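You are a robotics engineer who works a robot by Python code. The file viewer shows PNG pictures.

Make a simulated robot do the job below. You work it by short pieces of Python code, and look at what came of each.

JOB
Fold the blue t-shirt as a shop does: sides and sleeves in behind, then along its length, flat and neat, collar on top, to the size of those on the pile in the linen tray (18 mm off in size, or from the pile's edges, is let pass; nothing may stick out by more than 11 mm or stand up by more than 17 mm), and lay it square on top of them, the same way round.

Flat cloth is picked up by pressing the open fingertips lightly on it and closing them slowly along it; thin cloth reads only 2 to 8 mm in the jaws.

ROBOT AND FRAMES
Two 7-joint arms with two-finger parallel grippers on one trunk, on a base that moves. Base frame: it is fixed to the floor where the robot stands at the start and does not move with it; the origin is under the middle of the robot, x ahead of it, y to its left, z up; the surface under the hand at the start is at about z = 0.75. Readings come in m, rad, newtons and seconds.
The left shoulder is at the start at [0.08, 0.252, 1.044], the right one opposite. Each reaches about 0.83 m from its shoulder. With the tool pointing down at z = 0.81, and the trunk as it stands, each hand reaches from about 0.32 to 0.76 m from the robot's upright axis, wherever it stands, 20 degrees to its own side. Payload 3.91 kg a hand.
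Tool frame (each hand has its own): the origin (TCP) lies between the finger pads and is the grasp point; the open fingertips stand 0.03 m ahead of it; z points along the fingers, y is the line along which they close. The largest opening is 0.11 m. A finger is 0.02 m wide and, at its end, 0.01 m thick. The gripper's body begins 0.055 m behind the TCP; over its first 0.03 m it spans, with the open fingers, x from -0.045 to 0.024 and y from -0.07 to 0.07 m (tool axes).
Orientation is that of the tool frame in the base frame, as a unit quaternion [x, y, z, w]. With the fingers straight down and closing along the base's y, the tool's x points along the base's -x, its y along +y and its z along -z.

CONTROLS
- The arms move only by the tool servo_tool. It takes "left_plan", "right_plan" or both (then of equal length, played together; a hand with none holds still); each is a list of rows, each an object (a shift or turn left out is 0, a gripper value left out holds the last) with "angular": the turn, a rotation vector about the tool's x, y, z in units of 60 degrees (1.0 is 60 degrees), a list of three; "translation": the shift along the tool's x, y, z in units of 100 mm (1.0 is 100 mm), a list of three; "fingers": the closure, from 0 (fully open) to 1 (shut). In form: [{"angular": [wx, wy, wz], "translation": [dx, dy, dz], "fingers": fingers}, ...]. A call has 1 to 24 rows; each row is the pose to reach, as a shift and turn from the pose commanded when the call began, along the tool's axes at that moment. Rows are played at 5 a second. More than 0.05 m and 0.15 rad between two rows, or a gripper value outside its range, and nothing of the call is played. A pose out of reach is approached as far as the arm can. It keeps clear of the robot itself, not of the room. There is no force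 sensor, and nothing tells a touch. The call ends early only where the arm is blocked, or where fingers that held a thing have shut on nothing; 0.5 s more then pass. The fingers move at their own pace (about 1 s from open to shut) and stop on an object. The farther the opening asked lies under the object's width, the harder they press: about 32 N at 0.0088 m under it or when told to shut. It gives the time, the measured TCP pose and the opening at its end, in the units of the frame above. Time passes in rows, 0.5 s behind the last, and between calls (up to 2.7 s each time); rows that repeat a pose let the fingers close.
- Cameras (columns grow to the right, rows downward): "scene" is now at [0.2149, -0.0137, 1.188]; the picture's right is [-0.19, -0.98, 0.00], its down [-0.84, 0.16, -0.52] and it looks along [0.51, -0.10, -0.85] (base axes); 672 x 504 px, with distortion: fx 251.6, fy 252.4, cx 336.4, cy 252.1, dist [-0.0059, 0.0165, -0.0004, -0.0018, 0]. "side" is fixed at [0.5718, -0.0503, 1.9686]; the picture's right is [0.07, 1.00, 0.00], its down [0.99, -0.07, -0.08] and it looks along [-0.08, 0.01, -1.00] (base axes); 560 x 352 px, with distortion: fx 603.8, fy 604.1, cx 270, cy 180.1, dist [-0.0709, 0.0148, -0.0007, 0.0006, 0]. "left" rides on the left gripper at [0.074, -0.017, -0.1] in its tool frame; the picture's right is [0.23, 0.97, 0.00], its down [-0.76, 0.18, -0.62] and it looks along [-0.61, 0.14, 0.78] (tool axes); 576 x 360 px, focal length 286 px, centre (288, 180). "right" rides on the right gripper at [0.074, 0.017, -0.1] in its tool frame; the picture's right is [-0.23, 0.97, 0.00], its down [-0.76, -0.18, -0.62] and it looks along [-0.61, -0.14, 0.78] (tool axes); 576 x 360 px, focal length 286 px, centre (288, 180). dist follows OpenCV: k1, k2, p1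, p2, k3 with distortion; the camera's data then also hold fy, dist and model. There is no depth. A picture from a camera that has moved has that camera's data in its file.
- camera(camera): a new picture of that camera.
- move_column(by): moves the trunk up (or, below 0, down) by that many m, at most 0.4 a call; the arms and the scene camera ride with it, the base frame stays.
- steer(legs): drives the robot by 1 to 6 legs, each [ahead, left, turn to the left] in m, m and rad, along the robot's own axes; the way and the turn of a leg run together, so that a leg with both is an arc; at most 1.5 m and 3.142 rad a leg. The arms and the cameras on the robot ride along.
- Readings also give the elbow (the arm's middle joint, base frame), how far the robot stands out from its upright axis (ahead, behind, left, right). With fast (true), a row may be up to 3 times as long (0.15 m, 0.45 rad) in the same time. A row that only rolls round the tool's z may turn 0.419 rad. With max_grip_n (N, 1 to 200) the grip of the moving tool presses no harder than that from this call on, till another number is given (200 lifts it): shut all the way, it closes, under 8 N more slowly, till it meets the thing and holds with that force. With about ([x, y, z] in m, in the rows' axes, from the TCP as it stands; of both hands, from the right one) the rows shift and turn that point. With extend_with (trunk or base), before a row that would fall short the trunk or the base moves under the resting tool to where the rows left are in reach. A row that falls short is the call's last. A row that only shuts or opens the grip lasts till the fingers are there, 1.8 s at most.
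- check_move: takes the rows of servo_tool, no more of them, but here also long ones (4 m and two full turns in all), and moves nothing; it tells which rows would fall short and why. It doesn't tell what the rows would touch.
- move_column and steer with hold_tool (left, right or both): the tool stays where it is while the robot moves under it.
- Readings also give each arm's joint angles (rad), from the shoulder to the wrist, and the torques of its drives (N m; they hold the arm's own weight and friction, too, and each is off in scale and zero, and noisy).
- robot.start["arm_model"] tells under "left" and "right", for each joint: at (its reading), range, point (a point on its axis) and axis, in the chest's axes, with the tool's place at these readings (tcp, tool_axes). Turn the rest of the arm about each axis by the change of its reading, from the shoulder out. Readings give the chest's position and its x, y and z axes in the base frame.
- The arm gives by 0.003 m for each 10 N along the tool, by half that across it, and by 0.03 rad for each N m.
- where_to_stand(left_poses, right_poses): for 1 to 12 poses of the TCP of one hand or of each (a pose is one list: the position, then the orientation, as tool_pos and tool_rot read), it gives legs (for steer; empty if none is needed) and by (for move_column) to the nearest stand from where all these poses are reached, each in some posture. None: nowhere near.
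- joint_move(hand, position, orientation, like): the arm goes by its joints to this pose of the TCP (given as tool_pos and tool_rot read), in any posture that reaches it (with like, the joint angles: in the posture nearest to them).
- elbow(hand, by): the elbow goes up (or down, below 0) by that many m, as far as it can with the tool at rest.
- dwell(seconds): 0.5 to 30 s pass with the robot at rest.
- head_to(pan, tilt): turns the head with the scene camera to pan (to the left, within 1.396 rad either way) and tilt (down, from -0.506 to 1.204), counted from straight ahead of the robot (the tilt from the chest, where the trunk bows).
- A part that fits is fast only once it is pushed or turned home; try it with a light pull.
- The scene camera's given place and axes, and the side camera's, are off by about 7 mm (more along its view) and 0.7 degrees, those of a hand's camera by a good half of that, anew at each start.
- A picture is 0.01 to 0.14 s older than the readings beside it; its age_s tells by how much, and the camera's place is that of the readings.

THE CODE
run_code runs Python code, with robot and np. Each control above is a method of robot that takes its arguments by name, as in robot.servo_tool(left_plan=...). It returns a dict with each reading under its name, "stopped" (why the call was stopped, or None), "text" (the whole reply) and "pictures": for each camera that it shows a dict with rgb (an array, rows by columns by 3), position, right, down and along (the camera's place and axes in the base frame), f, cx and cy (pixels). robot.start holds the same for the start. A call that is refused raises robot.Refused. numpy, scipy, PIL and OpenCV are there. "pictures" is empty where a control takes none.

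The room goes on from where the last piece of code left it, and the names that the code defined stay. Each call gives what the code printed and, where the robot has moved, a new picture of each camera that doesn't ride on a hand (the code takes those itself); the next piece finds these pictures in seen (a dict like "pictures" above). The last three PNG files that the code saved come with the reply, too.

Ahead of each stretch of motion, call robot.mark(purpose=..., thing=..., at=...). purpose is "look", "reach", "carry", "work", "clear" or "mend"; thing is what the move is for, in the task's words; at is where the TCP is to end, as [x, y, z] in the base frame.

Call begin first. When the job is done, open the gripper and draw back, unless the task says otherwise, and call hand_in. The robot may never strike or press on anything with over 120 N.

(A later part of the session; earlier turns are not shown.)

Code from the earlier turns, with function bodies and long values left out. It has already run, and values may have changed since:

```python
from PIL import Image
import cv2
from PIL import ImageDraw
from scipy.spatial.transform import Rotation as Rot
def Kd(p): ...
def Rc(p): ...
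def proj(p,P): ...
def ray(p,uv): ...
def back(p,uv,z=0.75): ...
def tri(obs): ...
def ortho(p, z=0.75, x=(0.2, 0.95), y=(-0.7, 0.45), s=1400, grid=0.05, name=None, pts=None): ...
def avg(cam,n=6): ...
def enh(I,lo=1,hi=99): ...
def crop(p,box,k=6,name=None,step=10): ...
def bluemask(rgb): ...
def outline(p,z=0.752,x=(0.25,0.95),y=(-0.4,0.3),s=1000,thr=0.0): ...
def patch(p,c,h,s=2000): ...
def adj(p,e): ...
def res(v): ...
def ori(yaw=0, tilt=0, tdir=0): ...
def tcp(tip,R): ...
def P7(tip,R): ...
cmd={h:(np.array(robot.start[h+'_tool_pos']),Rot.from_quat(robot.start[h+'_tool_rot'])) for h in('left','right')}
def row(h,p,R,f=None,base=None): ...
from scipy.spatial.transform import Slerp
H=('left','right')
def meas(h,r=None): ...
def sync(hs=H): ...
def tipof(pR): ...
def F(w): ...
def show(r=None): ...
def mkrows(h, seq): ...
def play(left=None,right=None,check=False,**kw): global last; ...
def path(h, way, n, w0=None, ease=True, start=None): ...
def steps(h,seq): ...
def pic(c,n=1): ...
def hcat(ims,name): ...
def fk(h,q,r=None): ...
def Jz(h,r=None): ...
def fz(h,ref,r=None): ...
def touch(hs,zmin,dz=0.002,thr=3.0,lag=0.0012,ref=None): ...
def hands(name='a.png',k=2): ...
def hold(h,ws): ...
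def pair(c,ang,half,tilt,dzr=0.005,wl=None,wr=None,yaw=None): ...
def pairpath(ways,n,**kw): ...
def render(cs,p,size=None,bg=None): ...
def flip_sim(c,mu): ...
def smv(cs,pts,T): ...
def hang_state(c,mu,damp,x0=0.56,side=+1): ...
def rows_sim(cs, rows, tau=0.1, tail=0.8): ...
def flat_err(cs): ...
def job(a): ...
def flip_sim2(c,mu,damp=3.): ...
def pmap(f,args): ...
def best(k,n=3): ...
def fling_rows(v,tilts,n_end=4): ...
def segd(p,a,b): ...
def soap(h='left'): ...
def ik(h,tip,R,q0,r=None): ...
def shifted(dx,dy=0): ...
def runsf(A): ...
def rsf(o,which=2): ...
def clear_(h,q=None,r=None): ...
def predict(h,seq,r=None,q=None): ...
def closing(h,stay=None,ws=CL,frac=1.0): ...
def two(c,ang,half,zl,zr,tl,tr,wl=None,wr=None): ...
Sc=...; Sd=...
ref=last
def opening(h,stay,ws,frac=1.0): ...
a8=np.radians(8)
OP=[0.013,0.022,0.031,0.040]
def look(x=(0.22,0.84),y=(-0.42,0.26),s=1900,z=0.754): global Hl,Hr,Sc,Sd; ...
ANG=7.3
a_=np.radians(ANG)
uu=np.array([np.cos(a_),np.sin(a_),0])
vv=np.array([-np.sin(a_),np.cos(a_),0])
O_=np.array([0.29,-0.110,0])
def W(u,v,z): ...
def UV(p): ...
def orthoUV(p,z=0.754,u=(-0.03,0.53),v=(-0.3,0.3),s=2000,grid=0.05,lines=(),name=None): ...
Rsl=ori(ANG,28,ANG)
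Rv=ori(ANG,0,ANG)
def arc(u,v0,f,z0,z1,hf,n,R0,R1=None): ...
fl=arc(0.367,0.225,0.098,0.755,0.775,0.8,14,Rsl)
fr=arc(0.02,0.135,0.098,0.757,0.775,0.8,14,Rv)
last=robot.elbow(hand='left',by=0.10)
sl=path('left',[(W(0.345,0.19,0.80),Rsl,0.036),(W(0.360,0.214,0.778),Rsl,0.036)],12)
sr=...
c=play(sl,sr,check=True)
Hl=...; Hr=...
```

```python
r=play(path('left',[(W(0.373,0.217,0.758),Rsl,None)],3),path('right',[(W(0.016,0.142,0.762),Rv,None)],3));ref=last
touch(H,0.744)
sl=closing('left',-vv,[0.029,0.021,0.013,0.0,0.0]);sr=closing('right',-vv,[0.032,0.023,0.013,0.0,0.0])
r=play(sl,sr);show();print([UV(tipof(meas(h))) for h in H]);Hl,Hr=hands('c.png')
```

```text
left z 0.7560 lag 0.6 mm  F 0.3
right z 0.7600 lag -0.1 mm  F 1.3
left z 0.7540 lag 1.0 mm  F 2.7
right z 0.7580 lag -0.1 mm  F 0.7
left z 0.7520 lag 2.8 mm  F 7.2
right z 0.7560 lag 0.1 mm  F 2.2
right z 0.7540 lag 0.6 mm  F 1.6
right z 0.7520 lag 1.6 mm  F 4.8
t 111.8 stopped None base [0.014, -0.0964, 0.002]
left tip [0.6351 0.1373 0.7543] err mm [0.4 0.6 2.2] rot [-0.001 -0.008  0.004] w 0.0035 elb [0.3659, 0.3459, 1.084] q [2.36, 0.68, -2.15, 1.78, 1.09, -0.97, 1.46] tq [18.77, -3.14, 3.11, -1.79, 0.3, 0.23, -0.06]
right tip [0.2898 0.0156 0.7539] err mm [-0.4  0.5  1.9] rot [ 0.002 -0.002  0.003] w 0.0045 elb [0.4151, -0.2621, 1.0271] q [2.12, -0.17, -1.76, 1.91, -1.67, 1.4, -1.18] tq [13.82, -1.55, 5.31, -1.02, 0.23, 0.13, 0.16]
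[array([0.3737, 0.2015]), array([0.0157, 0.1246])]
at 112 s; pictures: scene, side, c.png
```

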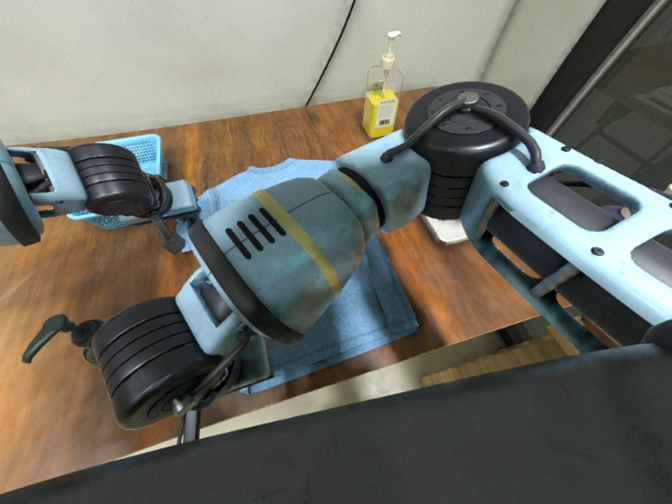

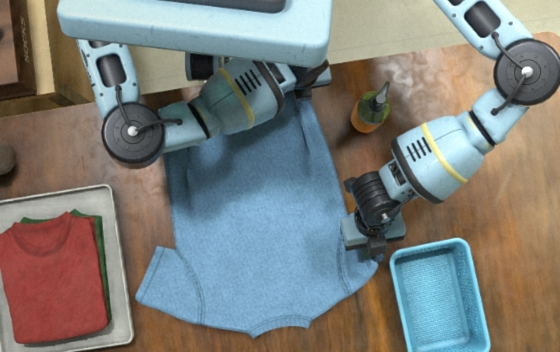

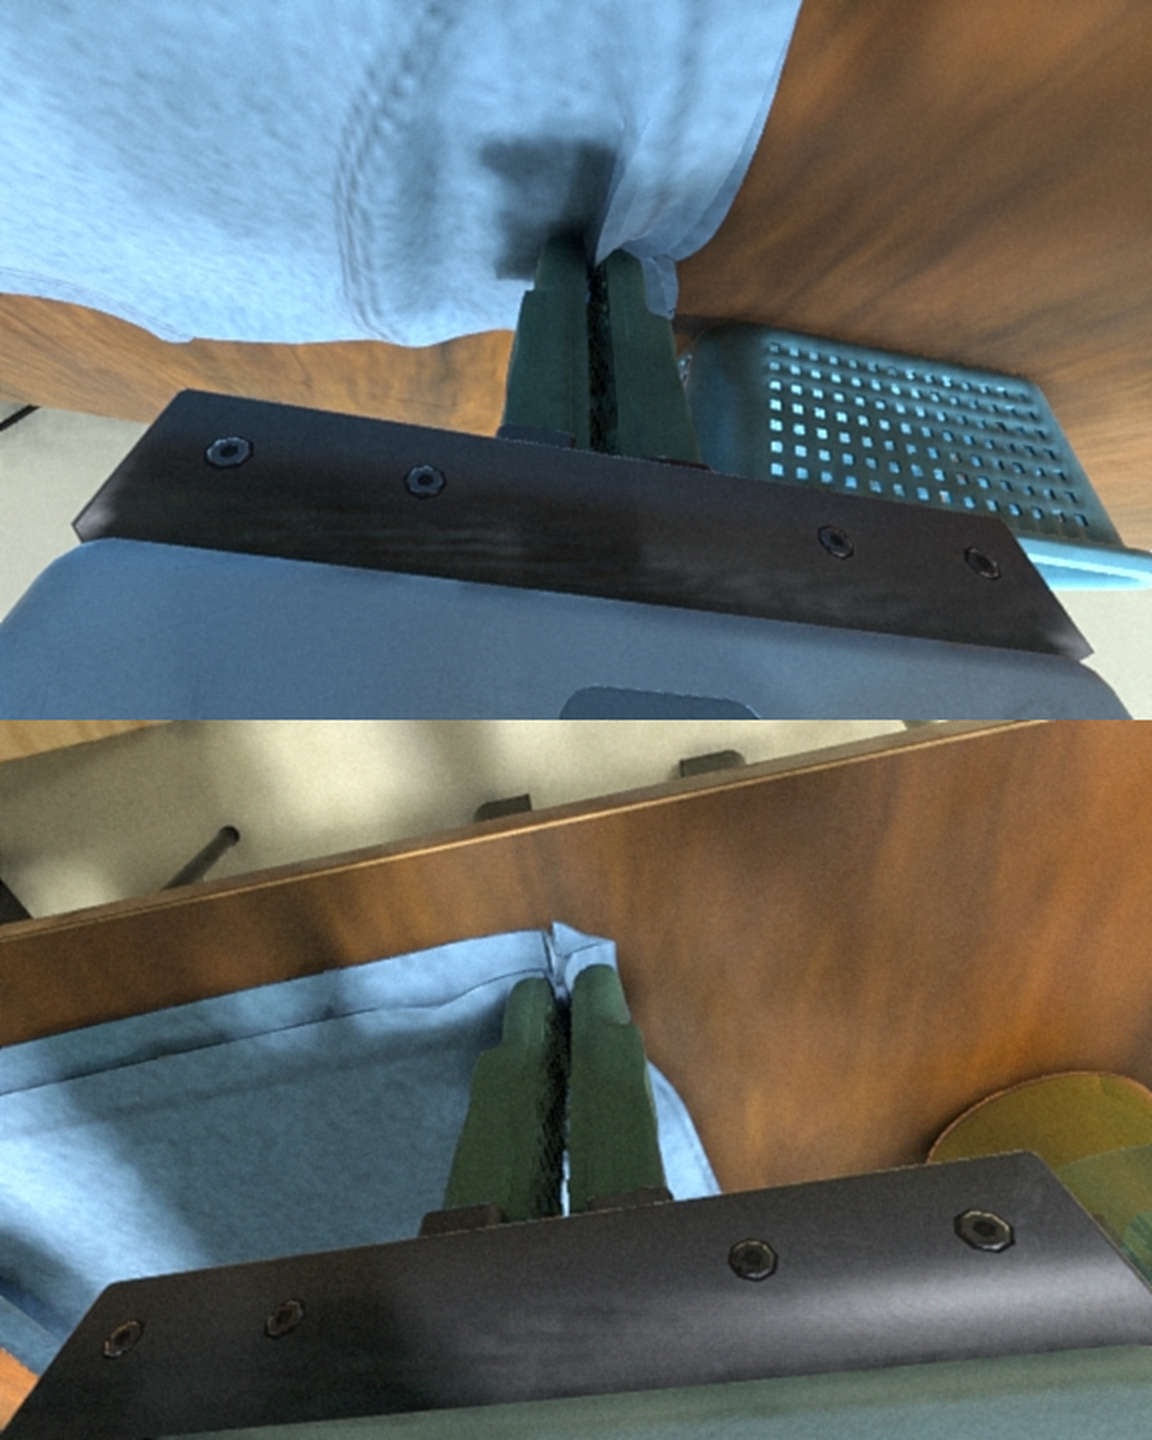

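```python
robot.mark(purpose='work',thing='left side and sleeve of the blue t-shirt',at=[0.648,-0.07,0.80])
def arc2(h,v1,z1,hgt,n,du=0.0,R1=None):
    t,R0=tipof(meas(h)),cmd[h][1];u0,v0=UV(t);z0=t[2];s=np.arange(1,n+1)/n;s=0.6*s+0.4*(0.5-0.5*np.cos(np.pi*s));th=np.pi*s
    sl_=Slerp([0,1],Rot.concatenate([R0,R0 if R1 is None else R1]))
    return [(W(u0+du*k,(v0+v1)/2+(v0-v1)/2*np.cos(a),z0+(z1-z0)*k+hgt*np.sin(a)),sl_(min(k,1)),None) for a,k in zip(th,s)]
sl=arc2('left',-0.005,0.772,0.082,15);sr=arc2('right',0.070,0.772,0.024,15)
print(steps('left',sl),predict('left',sl)[0].min());c=play(sl,sr,check=True)
def lookUV(u=(-0.04,0.53),v=(-0.3,0.22),s=1500,z=0.757,lines=(0.094,-0.094),extra=None):
    global Sc,Sd,Hl,Hr
    Sc,Sd=pic('scene',2),pic('side',3)
    hcat([orthoUV(p,z,u,v,s,0.05,lines) for p in (Sd,Sc)],'a.png');Hl,Hr=hands('c.png')
if 'every row' in c['text']:
    r=play(sl,sr);show();lookUV()
    hcat([orthoUV(Hl,0.758,u=(0.28,0.53),v=(-0.08,0.14),s=3500,grid=0.02,lines=(0.094,)),orthoUV(Hr,0.758,u=(-0.04,0.21),v=(-0.04,0.18),s=3500,grid=0.02,lines=(0.094,))],'b.png')
```

```text
(np.float64(0.027), 0.0) 0.144
every row is in reach
t 115.2 stopped None base [0.014, -0.0964, 0.002]
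left tip [ 0.6616 -0.0674  0.7712] err mm [ 0.1 -0.  -0.9] rot [ 0.001 -0.008  0.003] w 0.0032 elb [0.4252, 0.1731, 1.08] q [2.31, 0.13, -2.04, 1.4, 1.27, -1.1, 1.56] tq [24.96, -0.17, 4.1, -3.27, -0.54, -0.02, -0.09]
right tip [ 0.2965 -0.0387  0.7719] err mm [-0.3 -0.  -0.1] rot [-0.004 -0.002  0.003] w 0.0045 elb [0.4249, -0.314, 1.0398] q [2.16, -0.01, -1.74, 2.09, -1.65, 1.42, -1.17] tq [14.5, -0.7, 6.81, -0.28, 0.11, -0.25, 0.26]
at 115 s; pictures: scene, side, a.png, c.png, b.png
```

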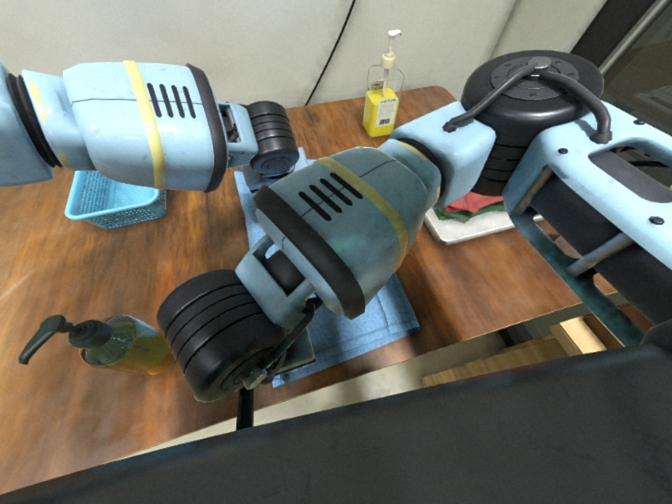

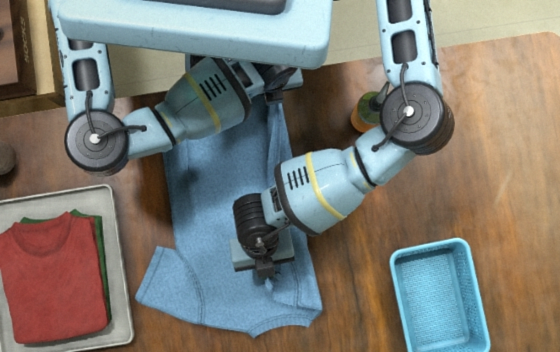

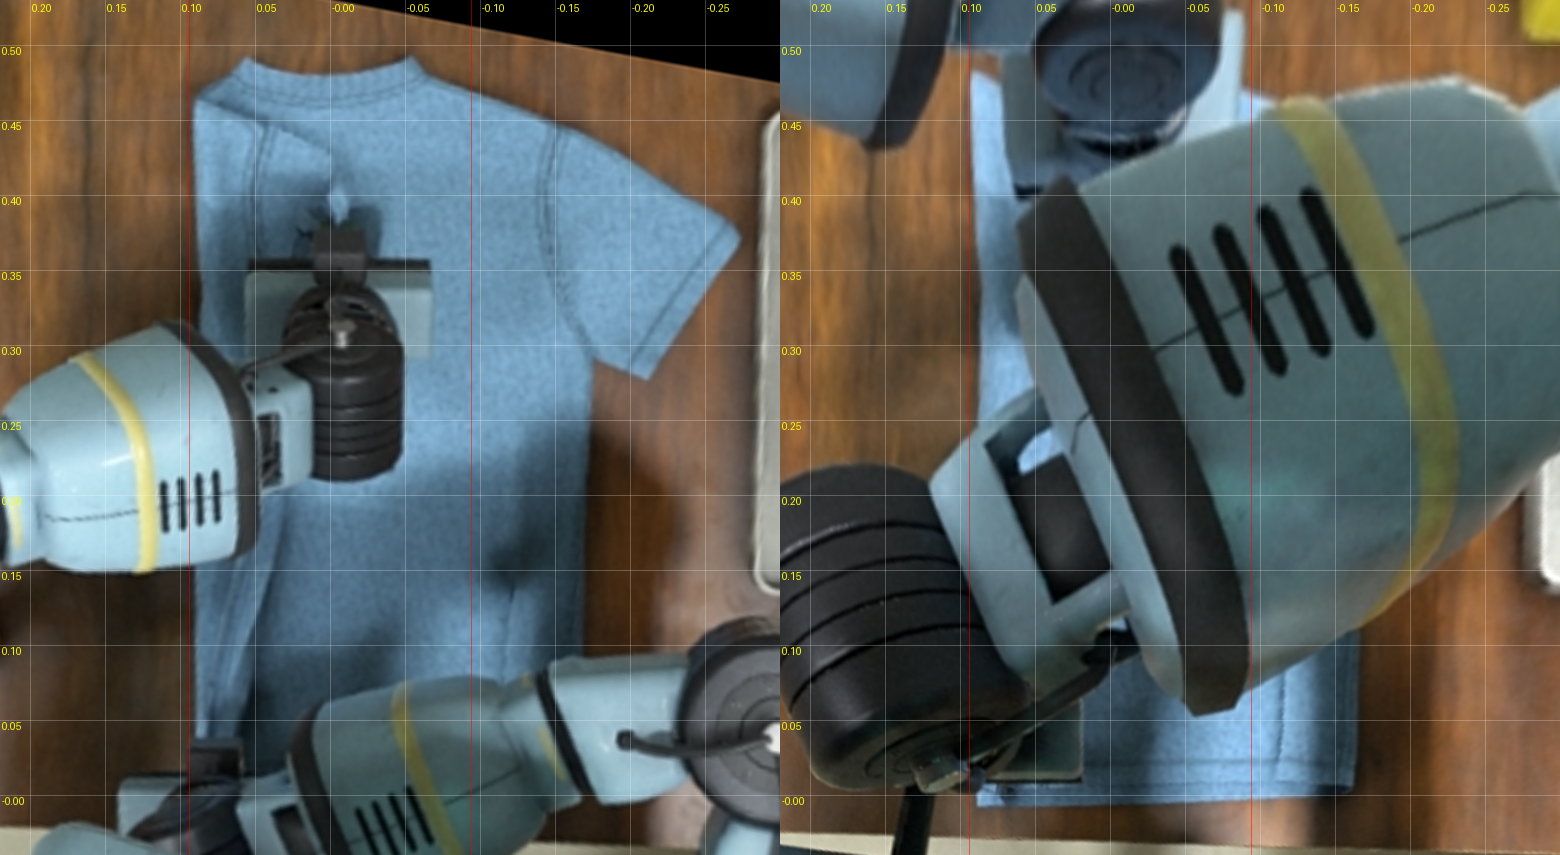

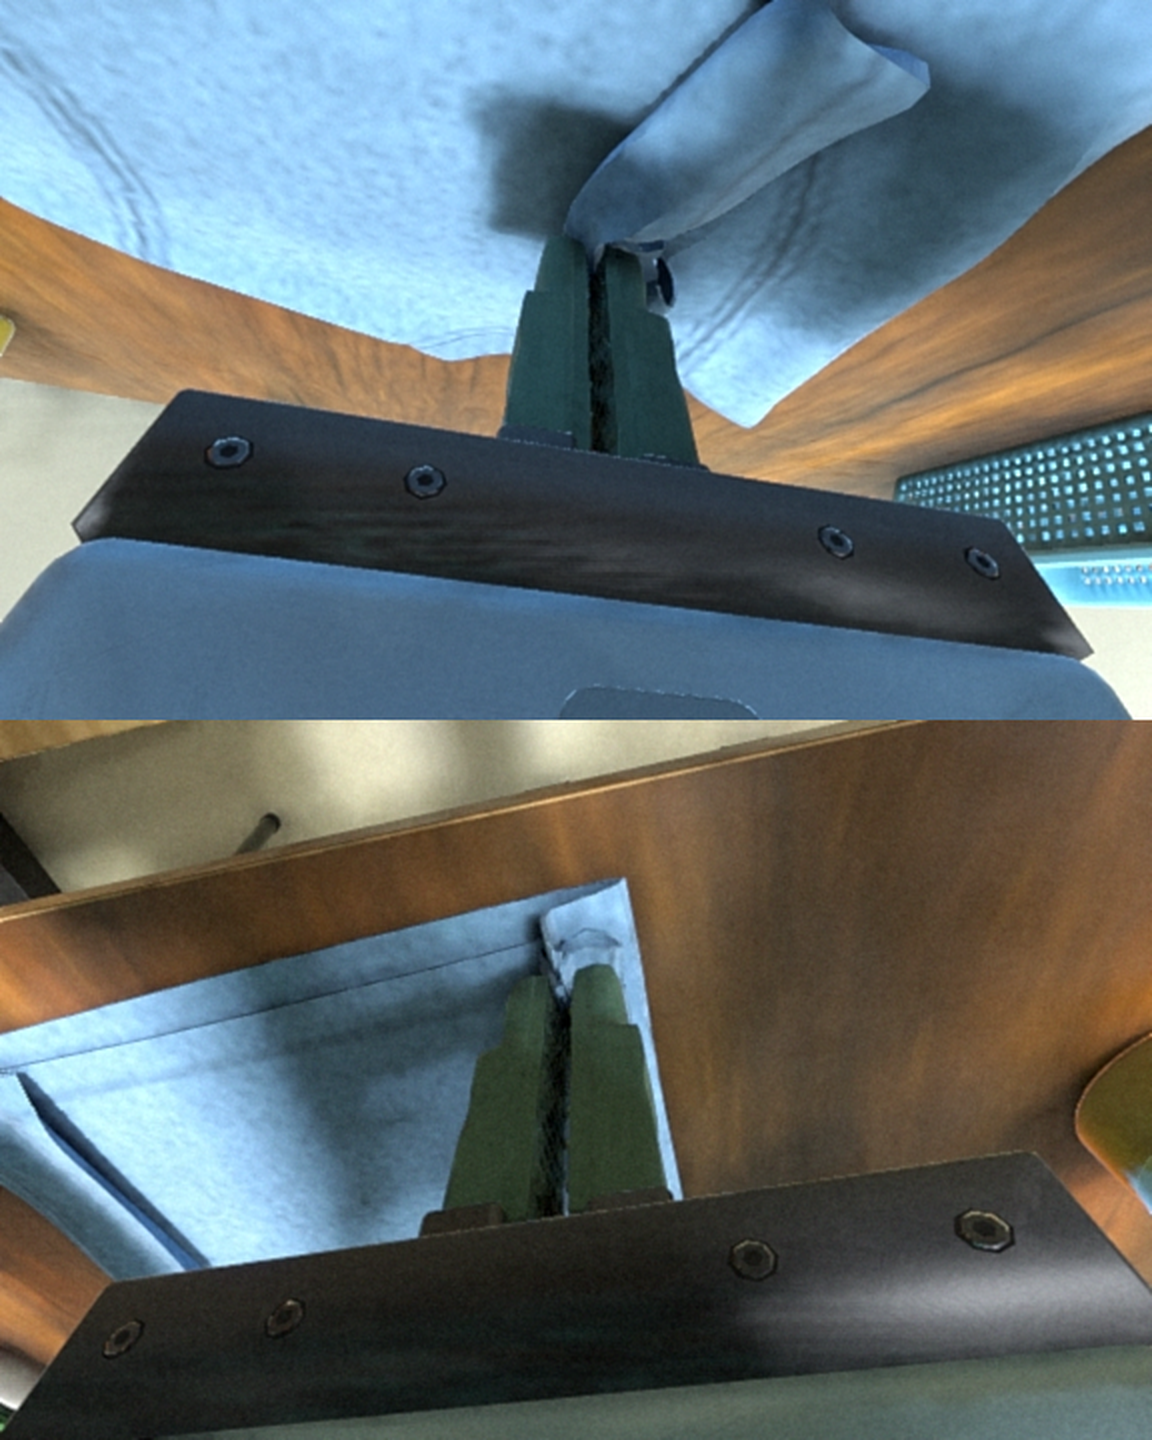

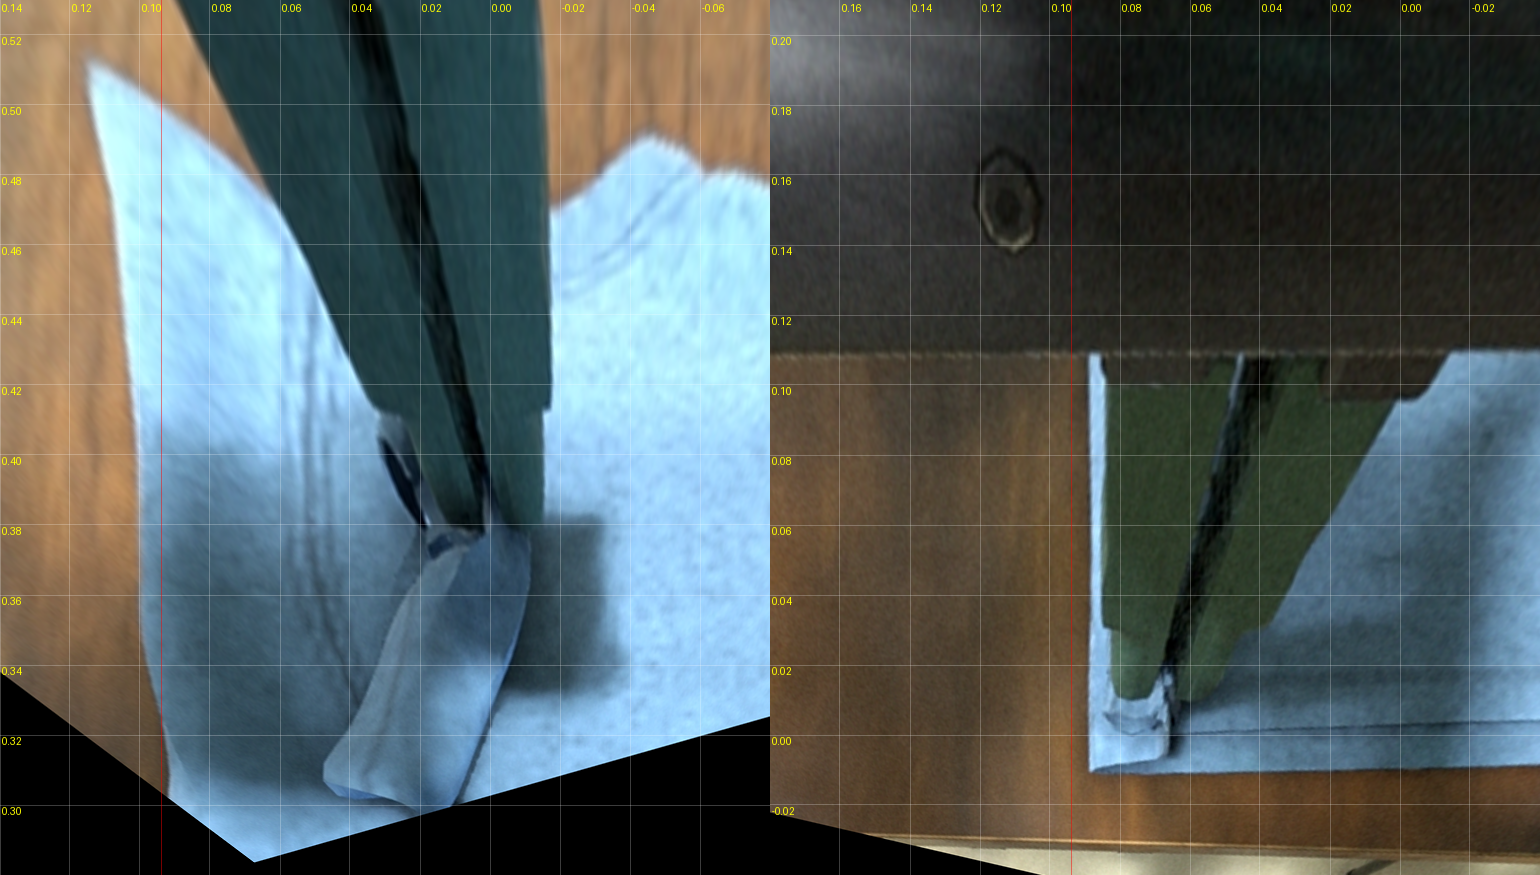

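```python
def rel(h,dv,z,ws,stayv,frac=1.0):
    t,R=tipof(cmd[h]),cmd[h][1];t=np.r_[(t+dv*vv)[:2],z];w0=last[h+'_grip_width']
    return path(h,[(t,R,None)],2)+[(t-stayv*vv*frac*(w-w0)/2,R,w) for w in ws]
sl=rel('left',0.006,0.765,[0.014,0.026,0.04],+1);sr=rel('right',0.005,0.766,[0.014,0.026,0.04],+1)
r=play(sl,sr);show();lookUV()
```

```text
t 116.7 stopped None base [0.014, -0.0965, 0.002]
left tip [ 0.6633 -0.0799  0.7646] err mm [ 0.5 -0.1 -0.4] rot [0.001 0.001 0.003] w 0.0403 elb [0.4261, 0.1589, 1.0748] q [2.29, 0.09, -2.05, 1.35, 1.29, -1.09, 1.55] tq [26.29, 0.75, 3.84, -3.46, -0.42, -0.05, -0.1]
right tip [ 0.2982 -0.0514  0.7659] err mm [-0.2 -0.1 -0.1] rot [-0.002 -0.004  0.005] w 0.04 elb [0.4261, -0.3269, 1.037] q [2.15, 0.03, -1.76, 2.13, -1.67, 1.42, -1.17] tq [15.18, -0.5, 6.82, -1.35, 0.28, -0.09, 0.15]
at 117 s; pictures: scene, side, a.png, c.png
```

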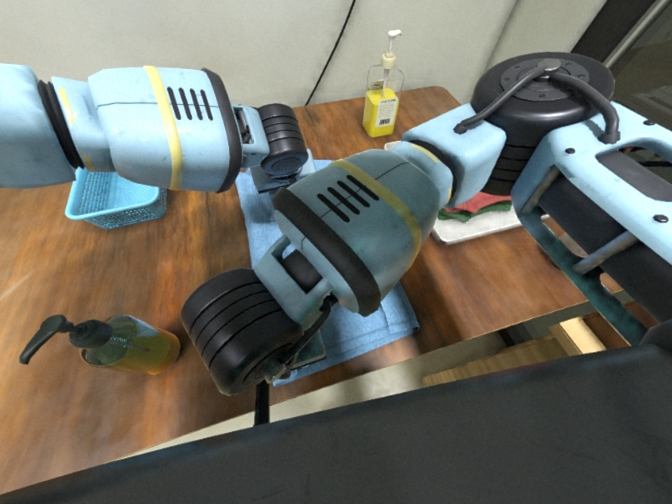

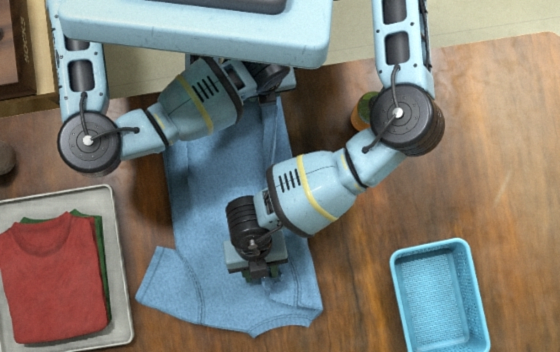

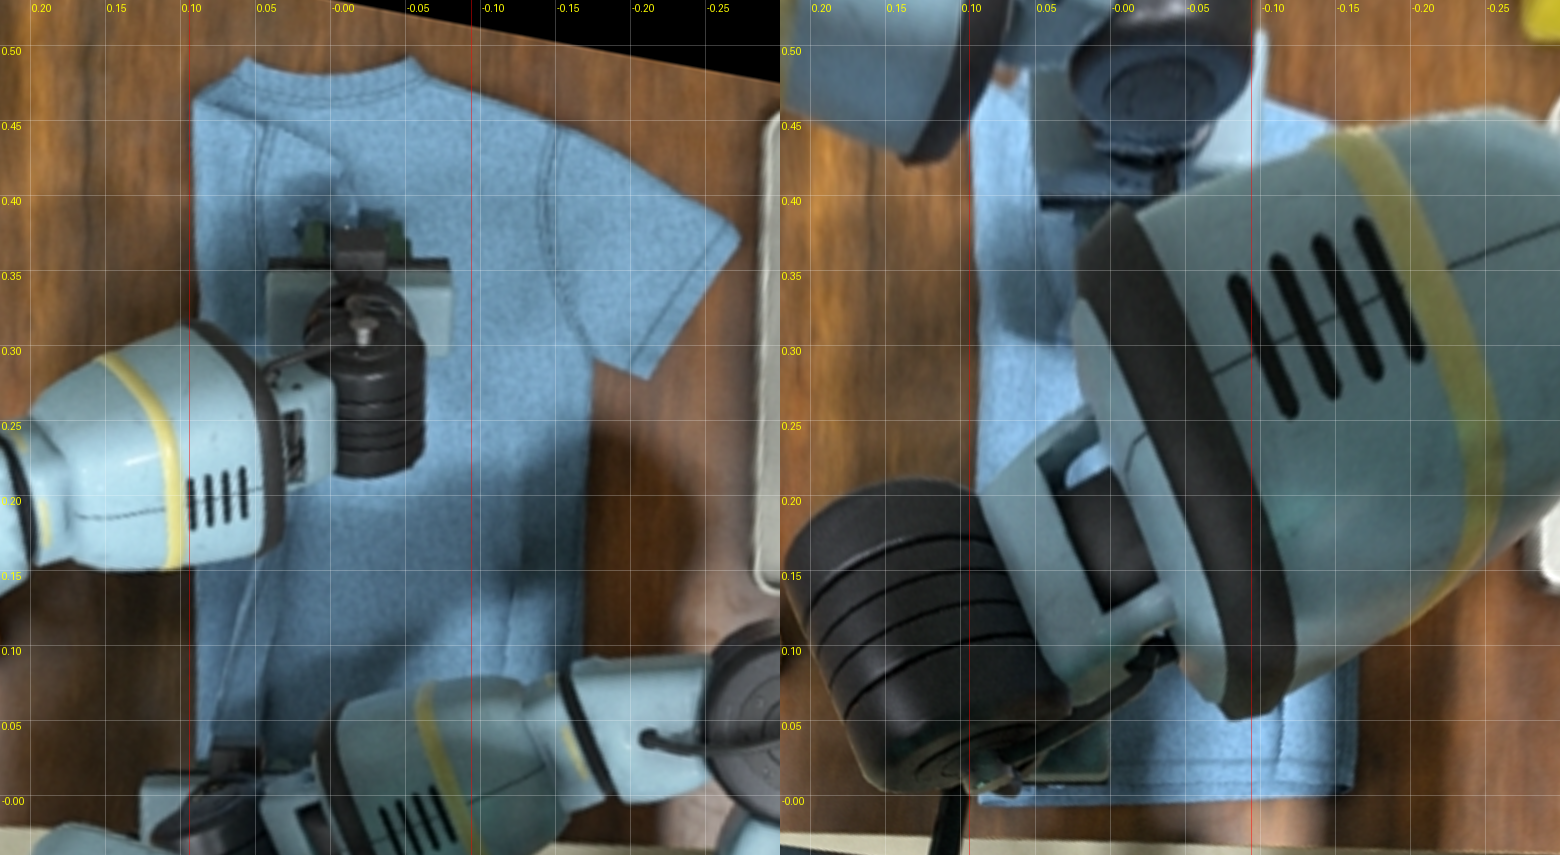

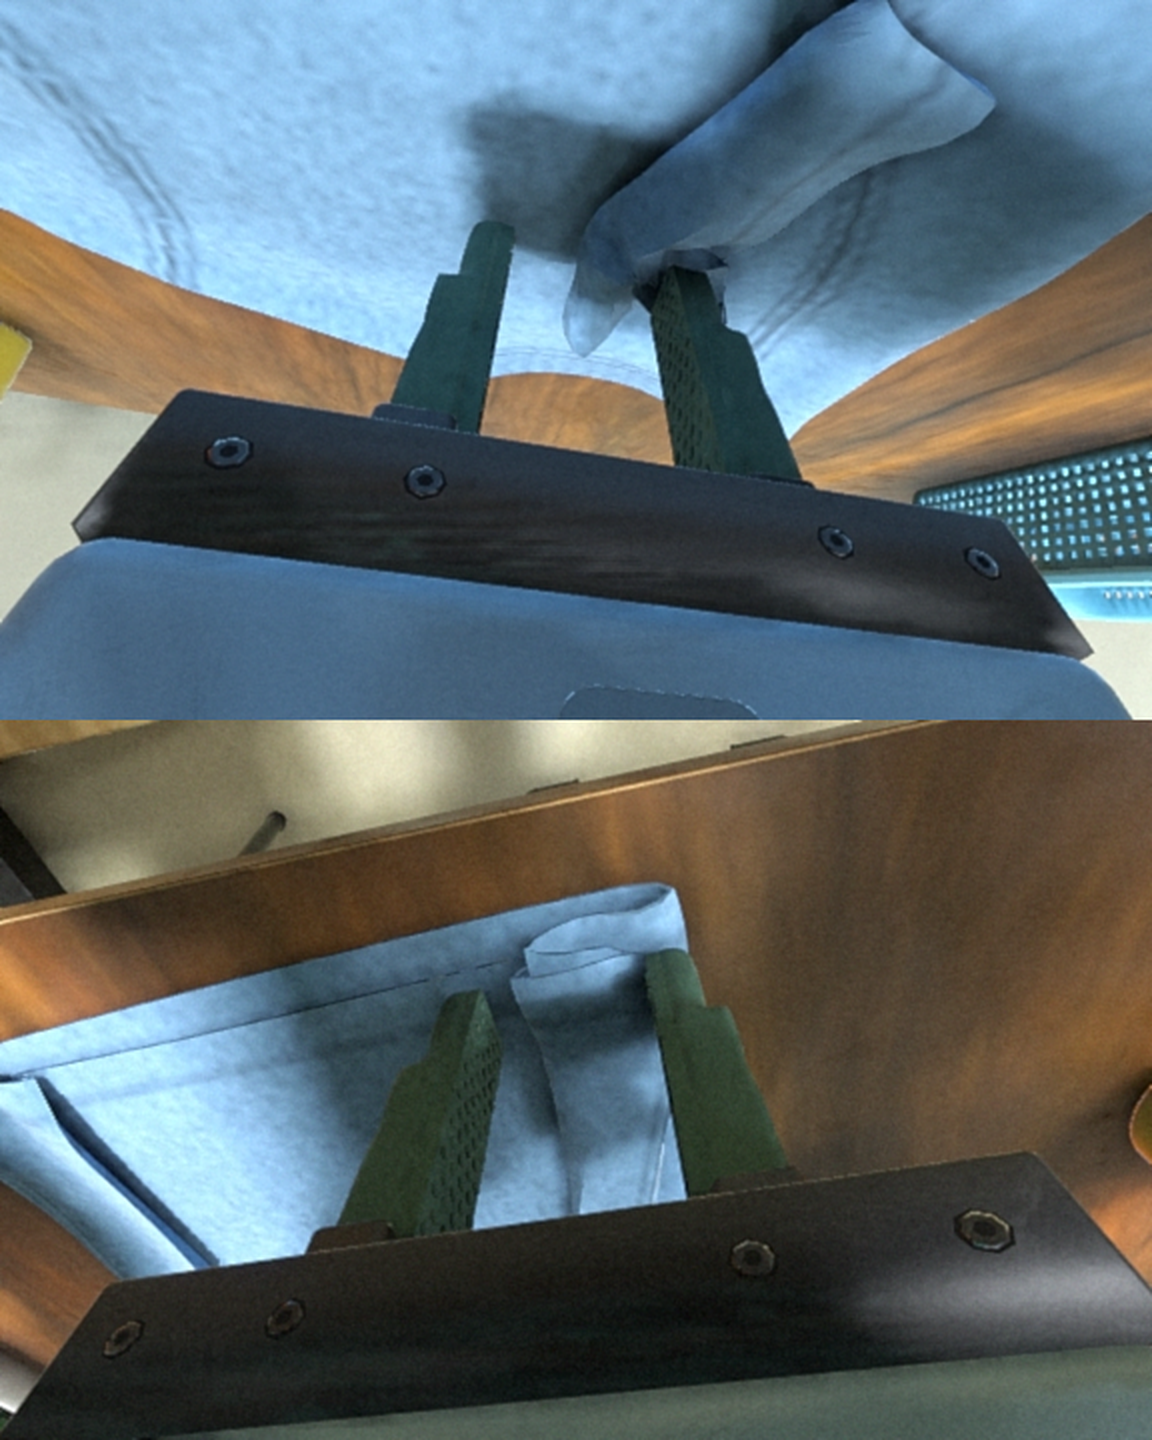

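```python
tl,tr=tipof(cmd['left']),tipof(cmd['right'])
def at(t,du,dv,z): return np.r_[(t+du*uu+dv*vv)[:2],z]
sl=path('left',[(at(tl,0,-0.012,0.762),Rsl,None),(at(tl,0,-0.08,0.762),Rsl,None),(at(tl,0,-0.095,0.775),Rsl,None),(at(tl,0,-0.10,0.81),Rsl,None)],11,ease=False)
sr=path('right',[(at(tr,0,-0.008,0.762),Rv,None),(at(tr,0,-0.05,0.761),Rv,None),(at(tr,0,-0.065,0.772),Rv,None),(at(tr,0.01,-0.08,0.81),Rv,None)],11,ease=False)
print(predict('left',sl)[0].min());c=play(sl,sr,check=True)
if 'every row' in c['text']:
    r=play(sl,sr);show();lookUV()
```

```text
0.136
every row is in reach
t 119.5 stopped None base [0.0139, -0.0965, 0.002]
left tip [ 0.6757 -0.1789  0.8101] err mm [0.1 0.1 0.1] rot [ 0.001 -0.001  0.003] w 0.0403 elb [0.413, 0.064, 1.069] q [2.27, -0.2, -1.93, 0.96, 1.39, -1.2, 1.39] tq [25.3, 1.31, 2.82, -3.23, -0.47, 0.02, -0.09]
right tip [ 0.3184 -0.1299  0.8105] err mm [-0.1 -0.5  0.5] rot [-0.004 -0.004  0.005] w 0.04 elb [0.417, -0.418, 1.0741] q [2.26, 0.3, -1.7, 2.31, -1.56, 1.43, -1.27] tq [14.91, -1.15, 6.12, -1.94, 0.18, -0.08, 0.15]
at 119 s; pictures: scene, side, a.png, c.png
```

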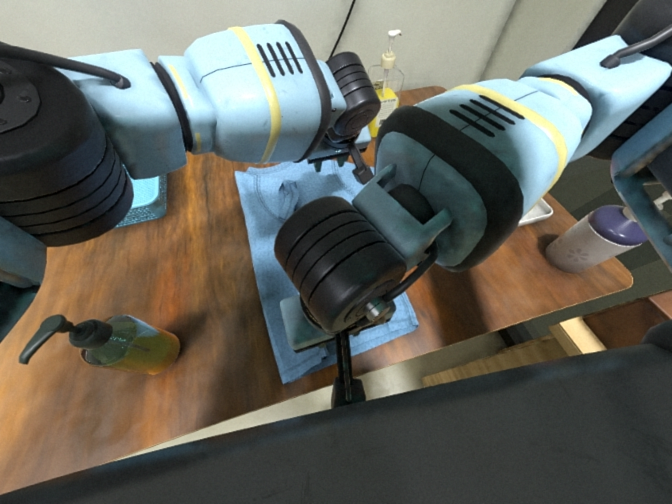

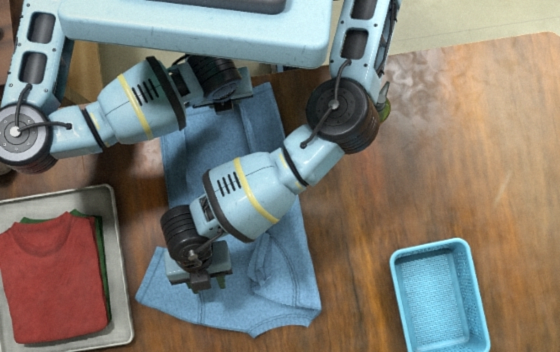

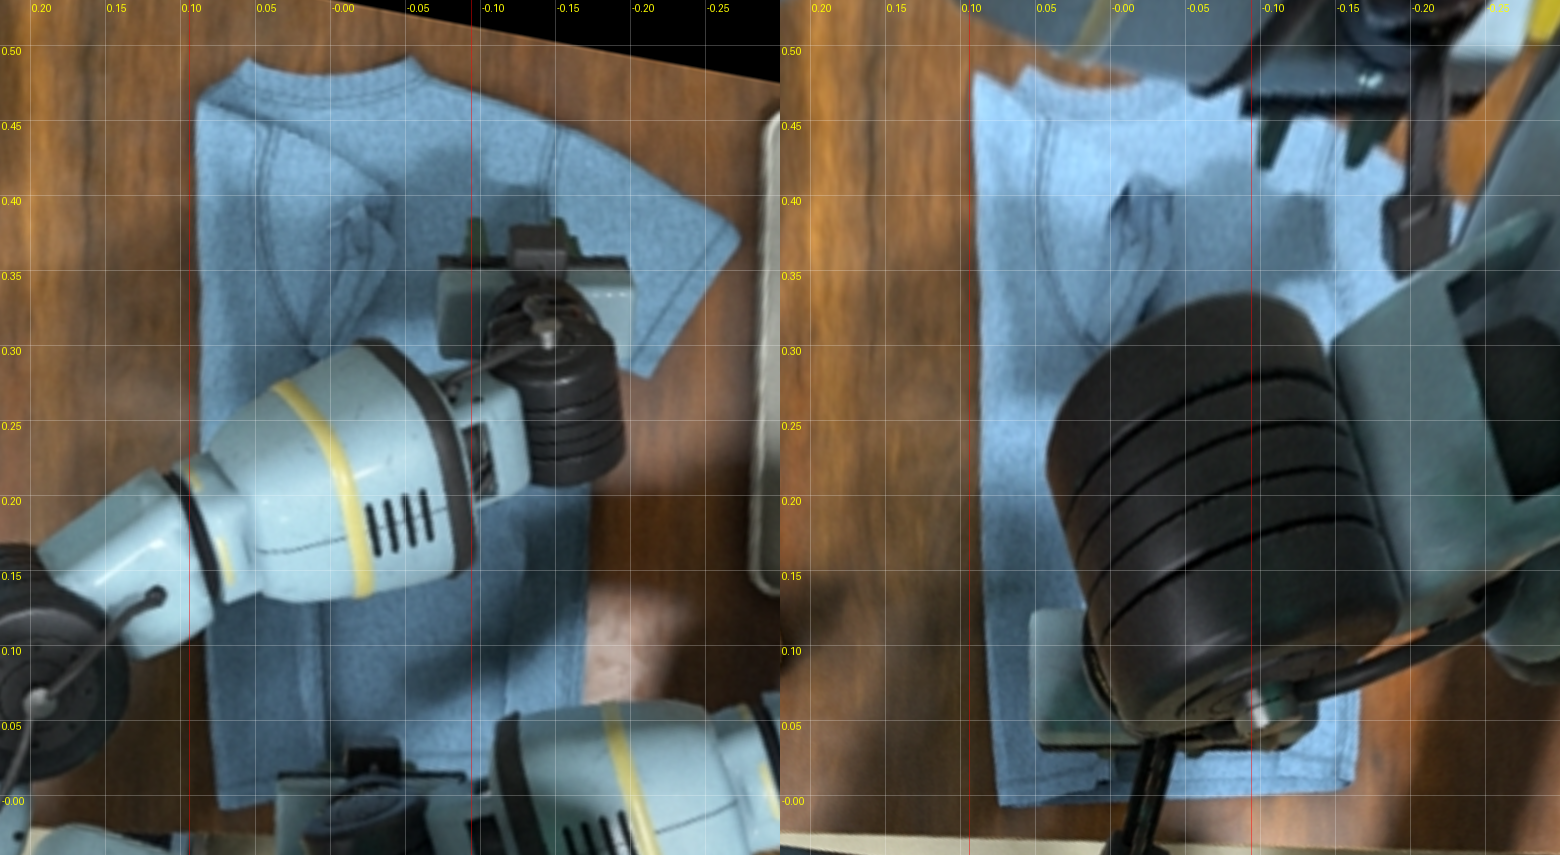

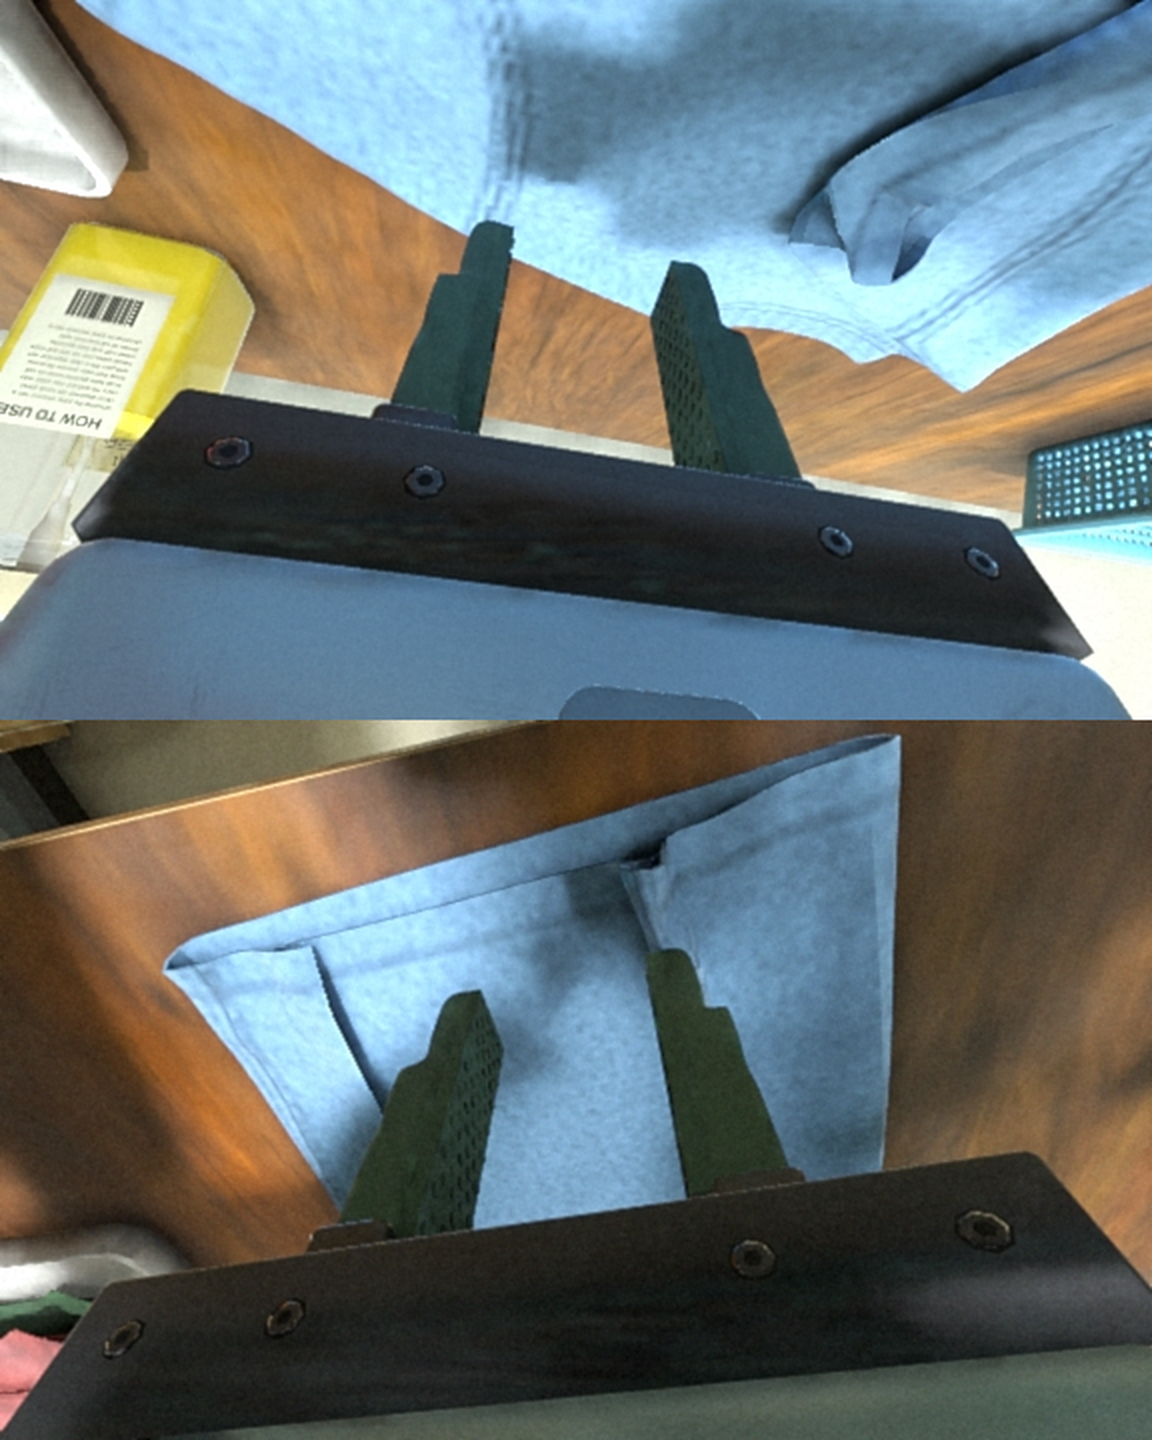

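```python
robot.mark(purpose='work',thing='left cuff of the blue t-shirt, smoothing it flat',at=[0.655,-0.09,0.785])
Ri=ori(ANG-10,24,ANG-10);di=Ri.apply([0,1,0]);print(di)
sl=path('left',[(W(0.378,-0.05,0.812),Ri,0.0),(W(0.382,0.014,0.795),Ri,0.0),(W(0.384,0.019,0.764),Ri,0.0)],9)
sl=[(t,R,0.0) for t,R,w in sl]
print(predict('left',sl)[0].min());c=play(sl,check=True)
r=play(sl);ref=last;touch(['left'],0.752,thr=2.0);Hl,Hr=hands('b.png')
```

```text
[0.04710645 0.99888987 0.        ]
0.136
every row is in reach
left z 0.7620 lag 0.4 mm  F -1.1
left z 0.7600 lag 0.2 mm  F -0.6
left z 0.7580 lag 0.1 mm  F -0.2
left z 0.7560 lag 0.7 mm  F 1.0
left z 0.7540 lag 1.9 mm  F 3.1
at 124 s; pictures: scene, side, b.png
```

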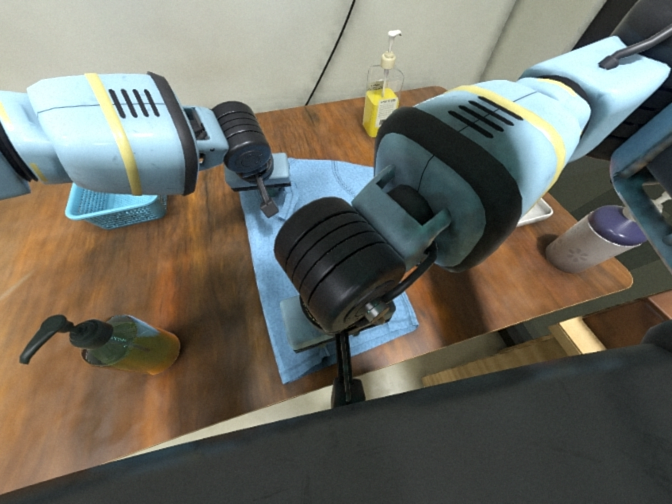

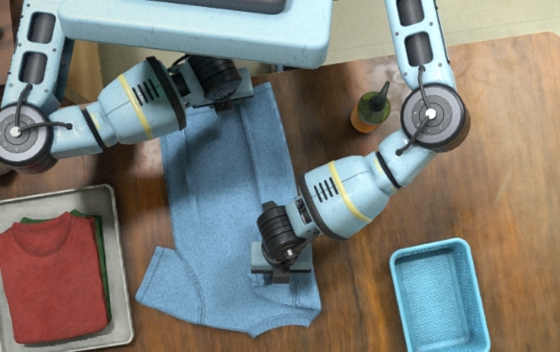

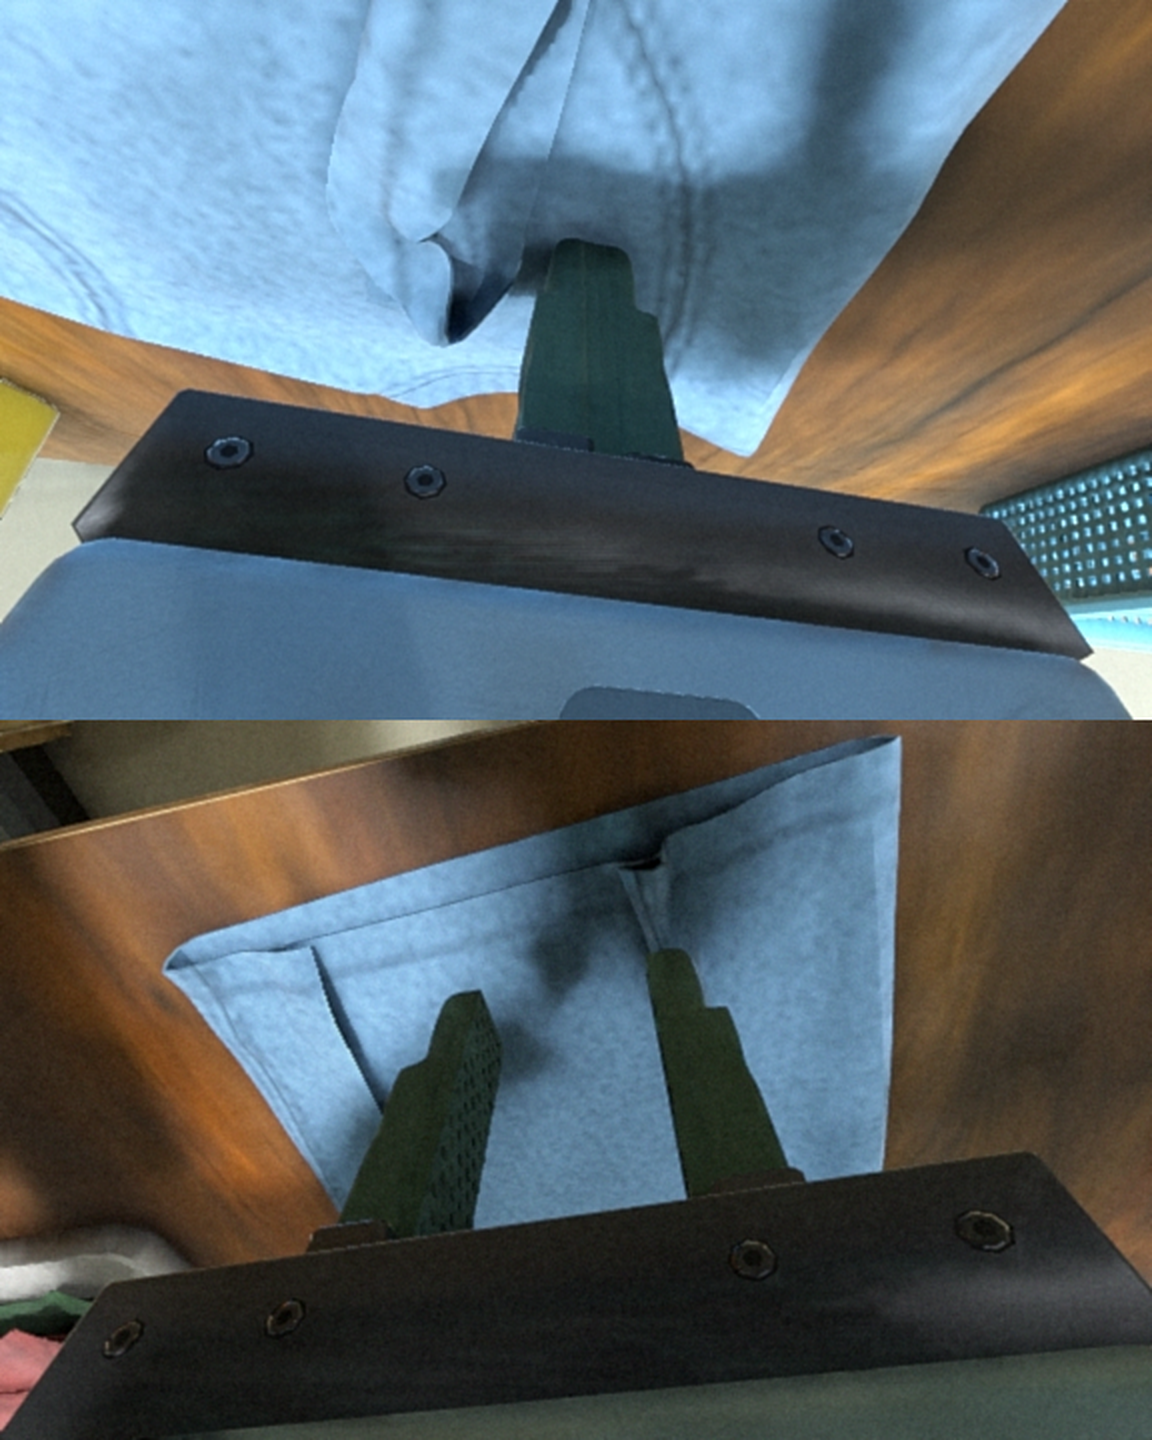

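```python
t=tipof(cmd['left']);w0=0.0
sl=[(t-di*w/2+[0,0,0.0002*i/2],Ri,w) for i,w in enumerate([0.013,0.026,0.039,0.052,0.065,0.078,0.091,0.104])]
sl=sl+[sl[-1]]+path('left',[(sl[-1][0]+[-0.012,0,0.055],Ri,None)],3,start=sl[-1][:2])
r=play(sl);show();lookUV()
```

```text
t 127.0 stopped None base [0.014, -0.0964, 0.002]
left tip [ 0.654  -0.0939  0.8094] err mm [-0.   0.4 -0.3] rot [ 0.    -0.    -0.002] w 0.104 elb [0.4229, 0.1718, 1.0931] q [2.34, 0.13, -1.94, 1.38, 1.41, -1.12, 1.28] tq [25.7, 0.58, 4.41, -3.83, -0.24, 0.01, -0.12]
right tip [ 0.3181 -0.1296  0.8103] err mm [-0.4 -0.2  0.3] rot [-0.004 -0.004  0.005] w 0.04 elb [0.4179, -0.4172, 1.0731] q [2.26, 0.3, -1.7, 2.31, -1.56, 1.43, -1.27] tq [14.37, -1.04, 5.81, -1.28, 0.1, -0.13, 0.15]
at 127 s; pictures: scene, side, a.png, c.png
```

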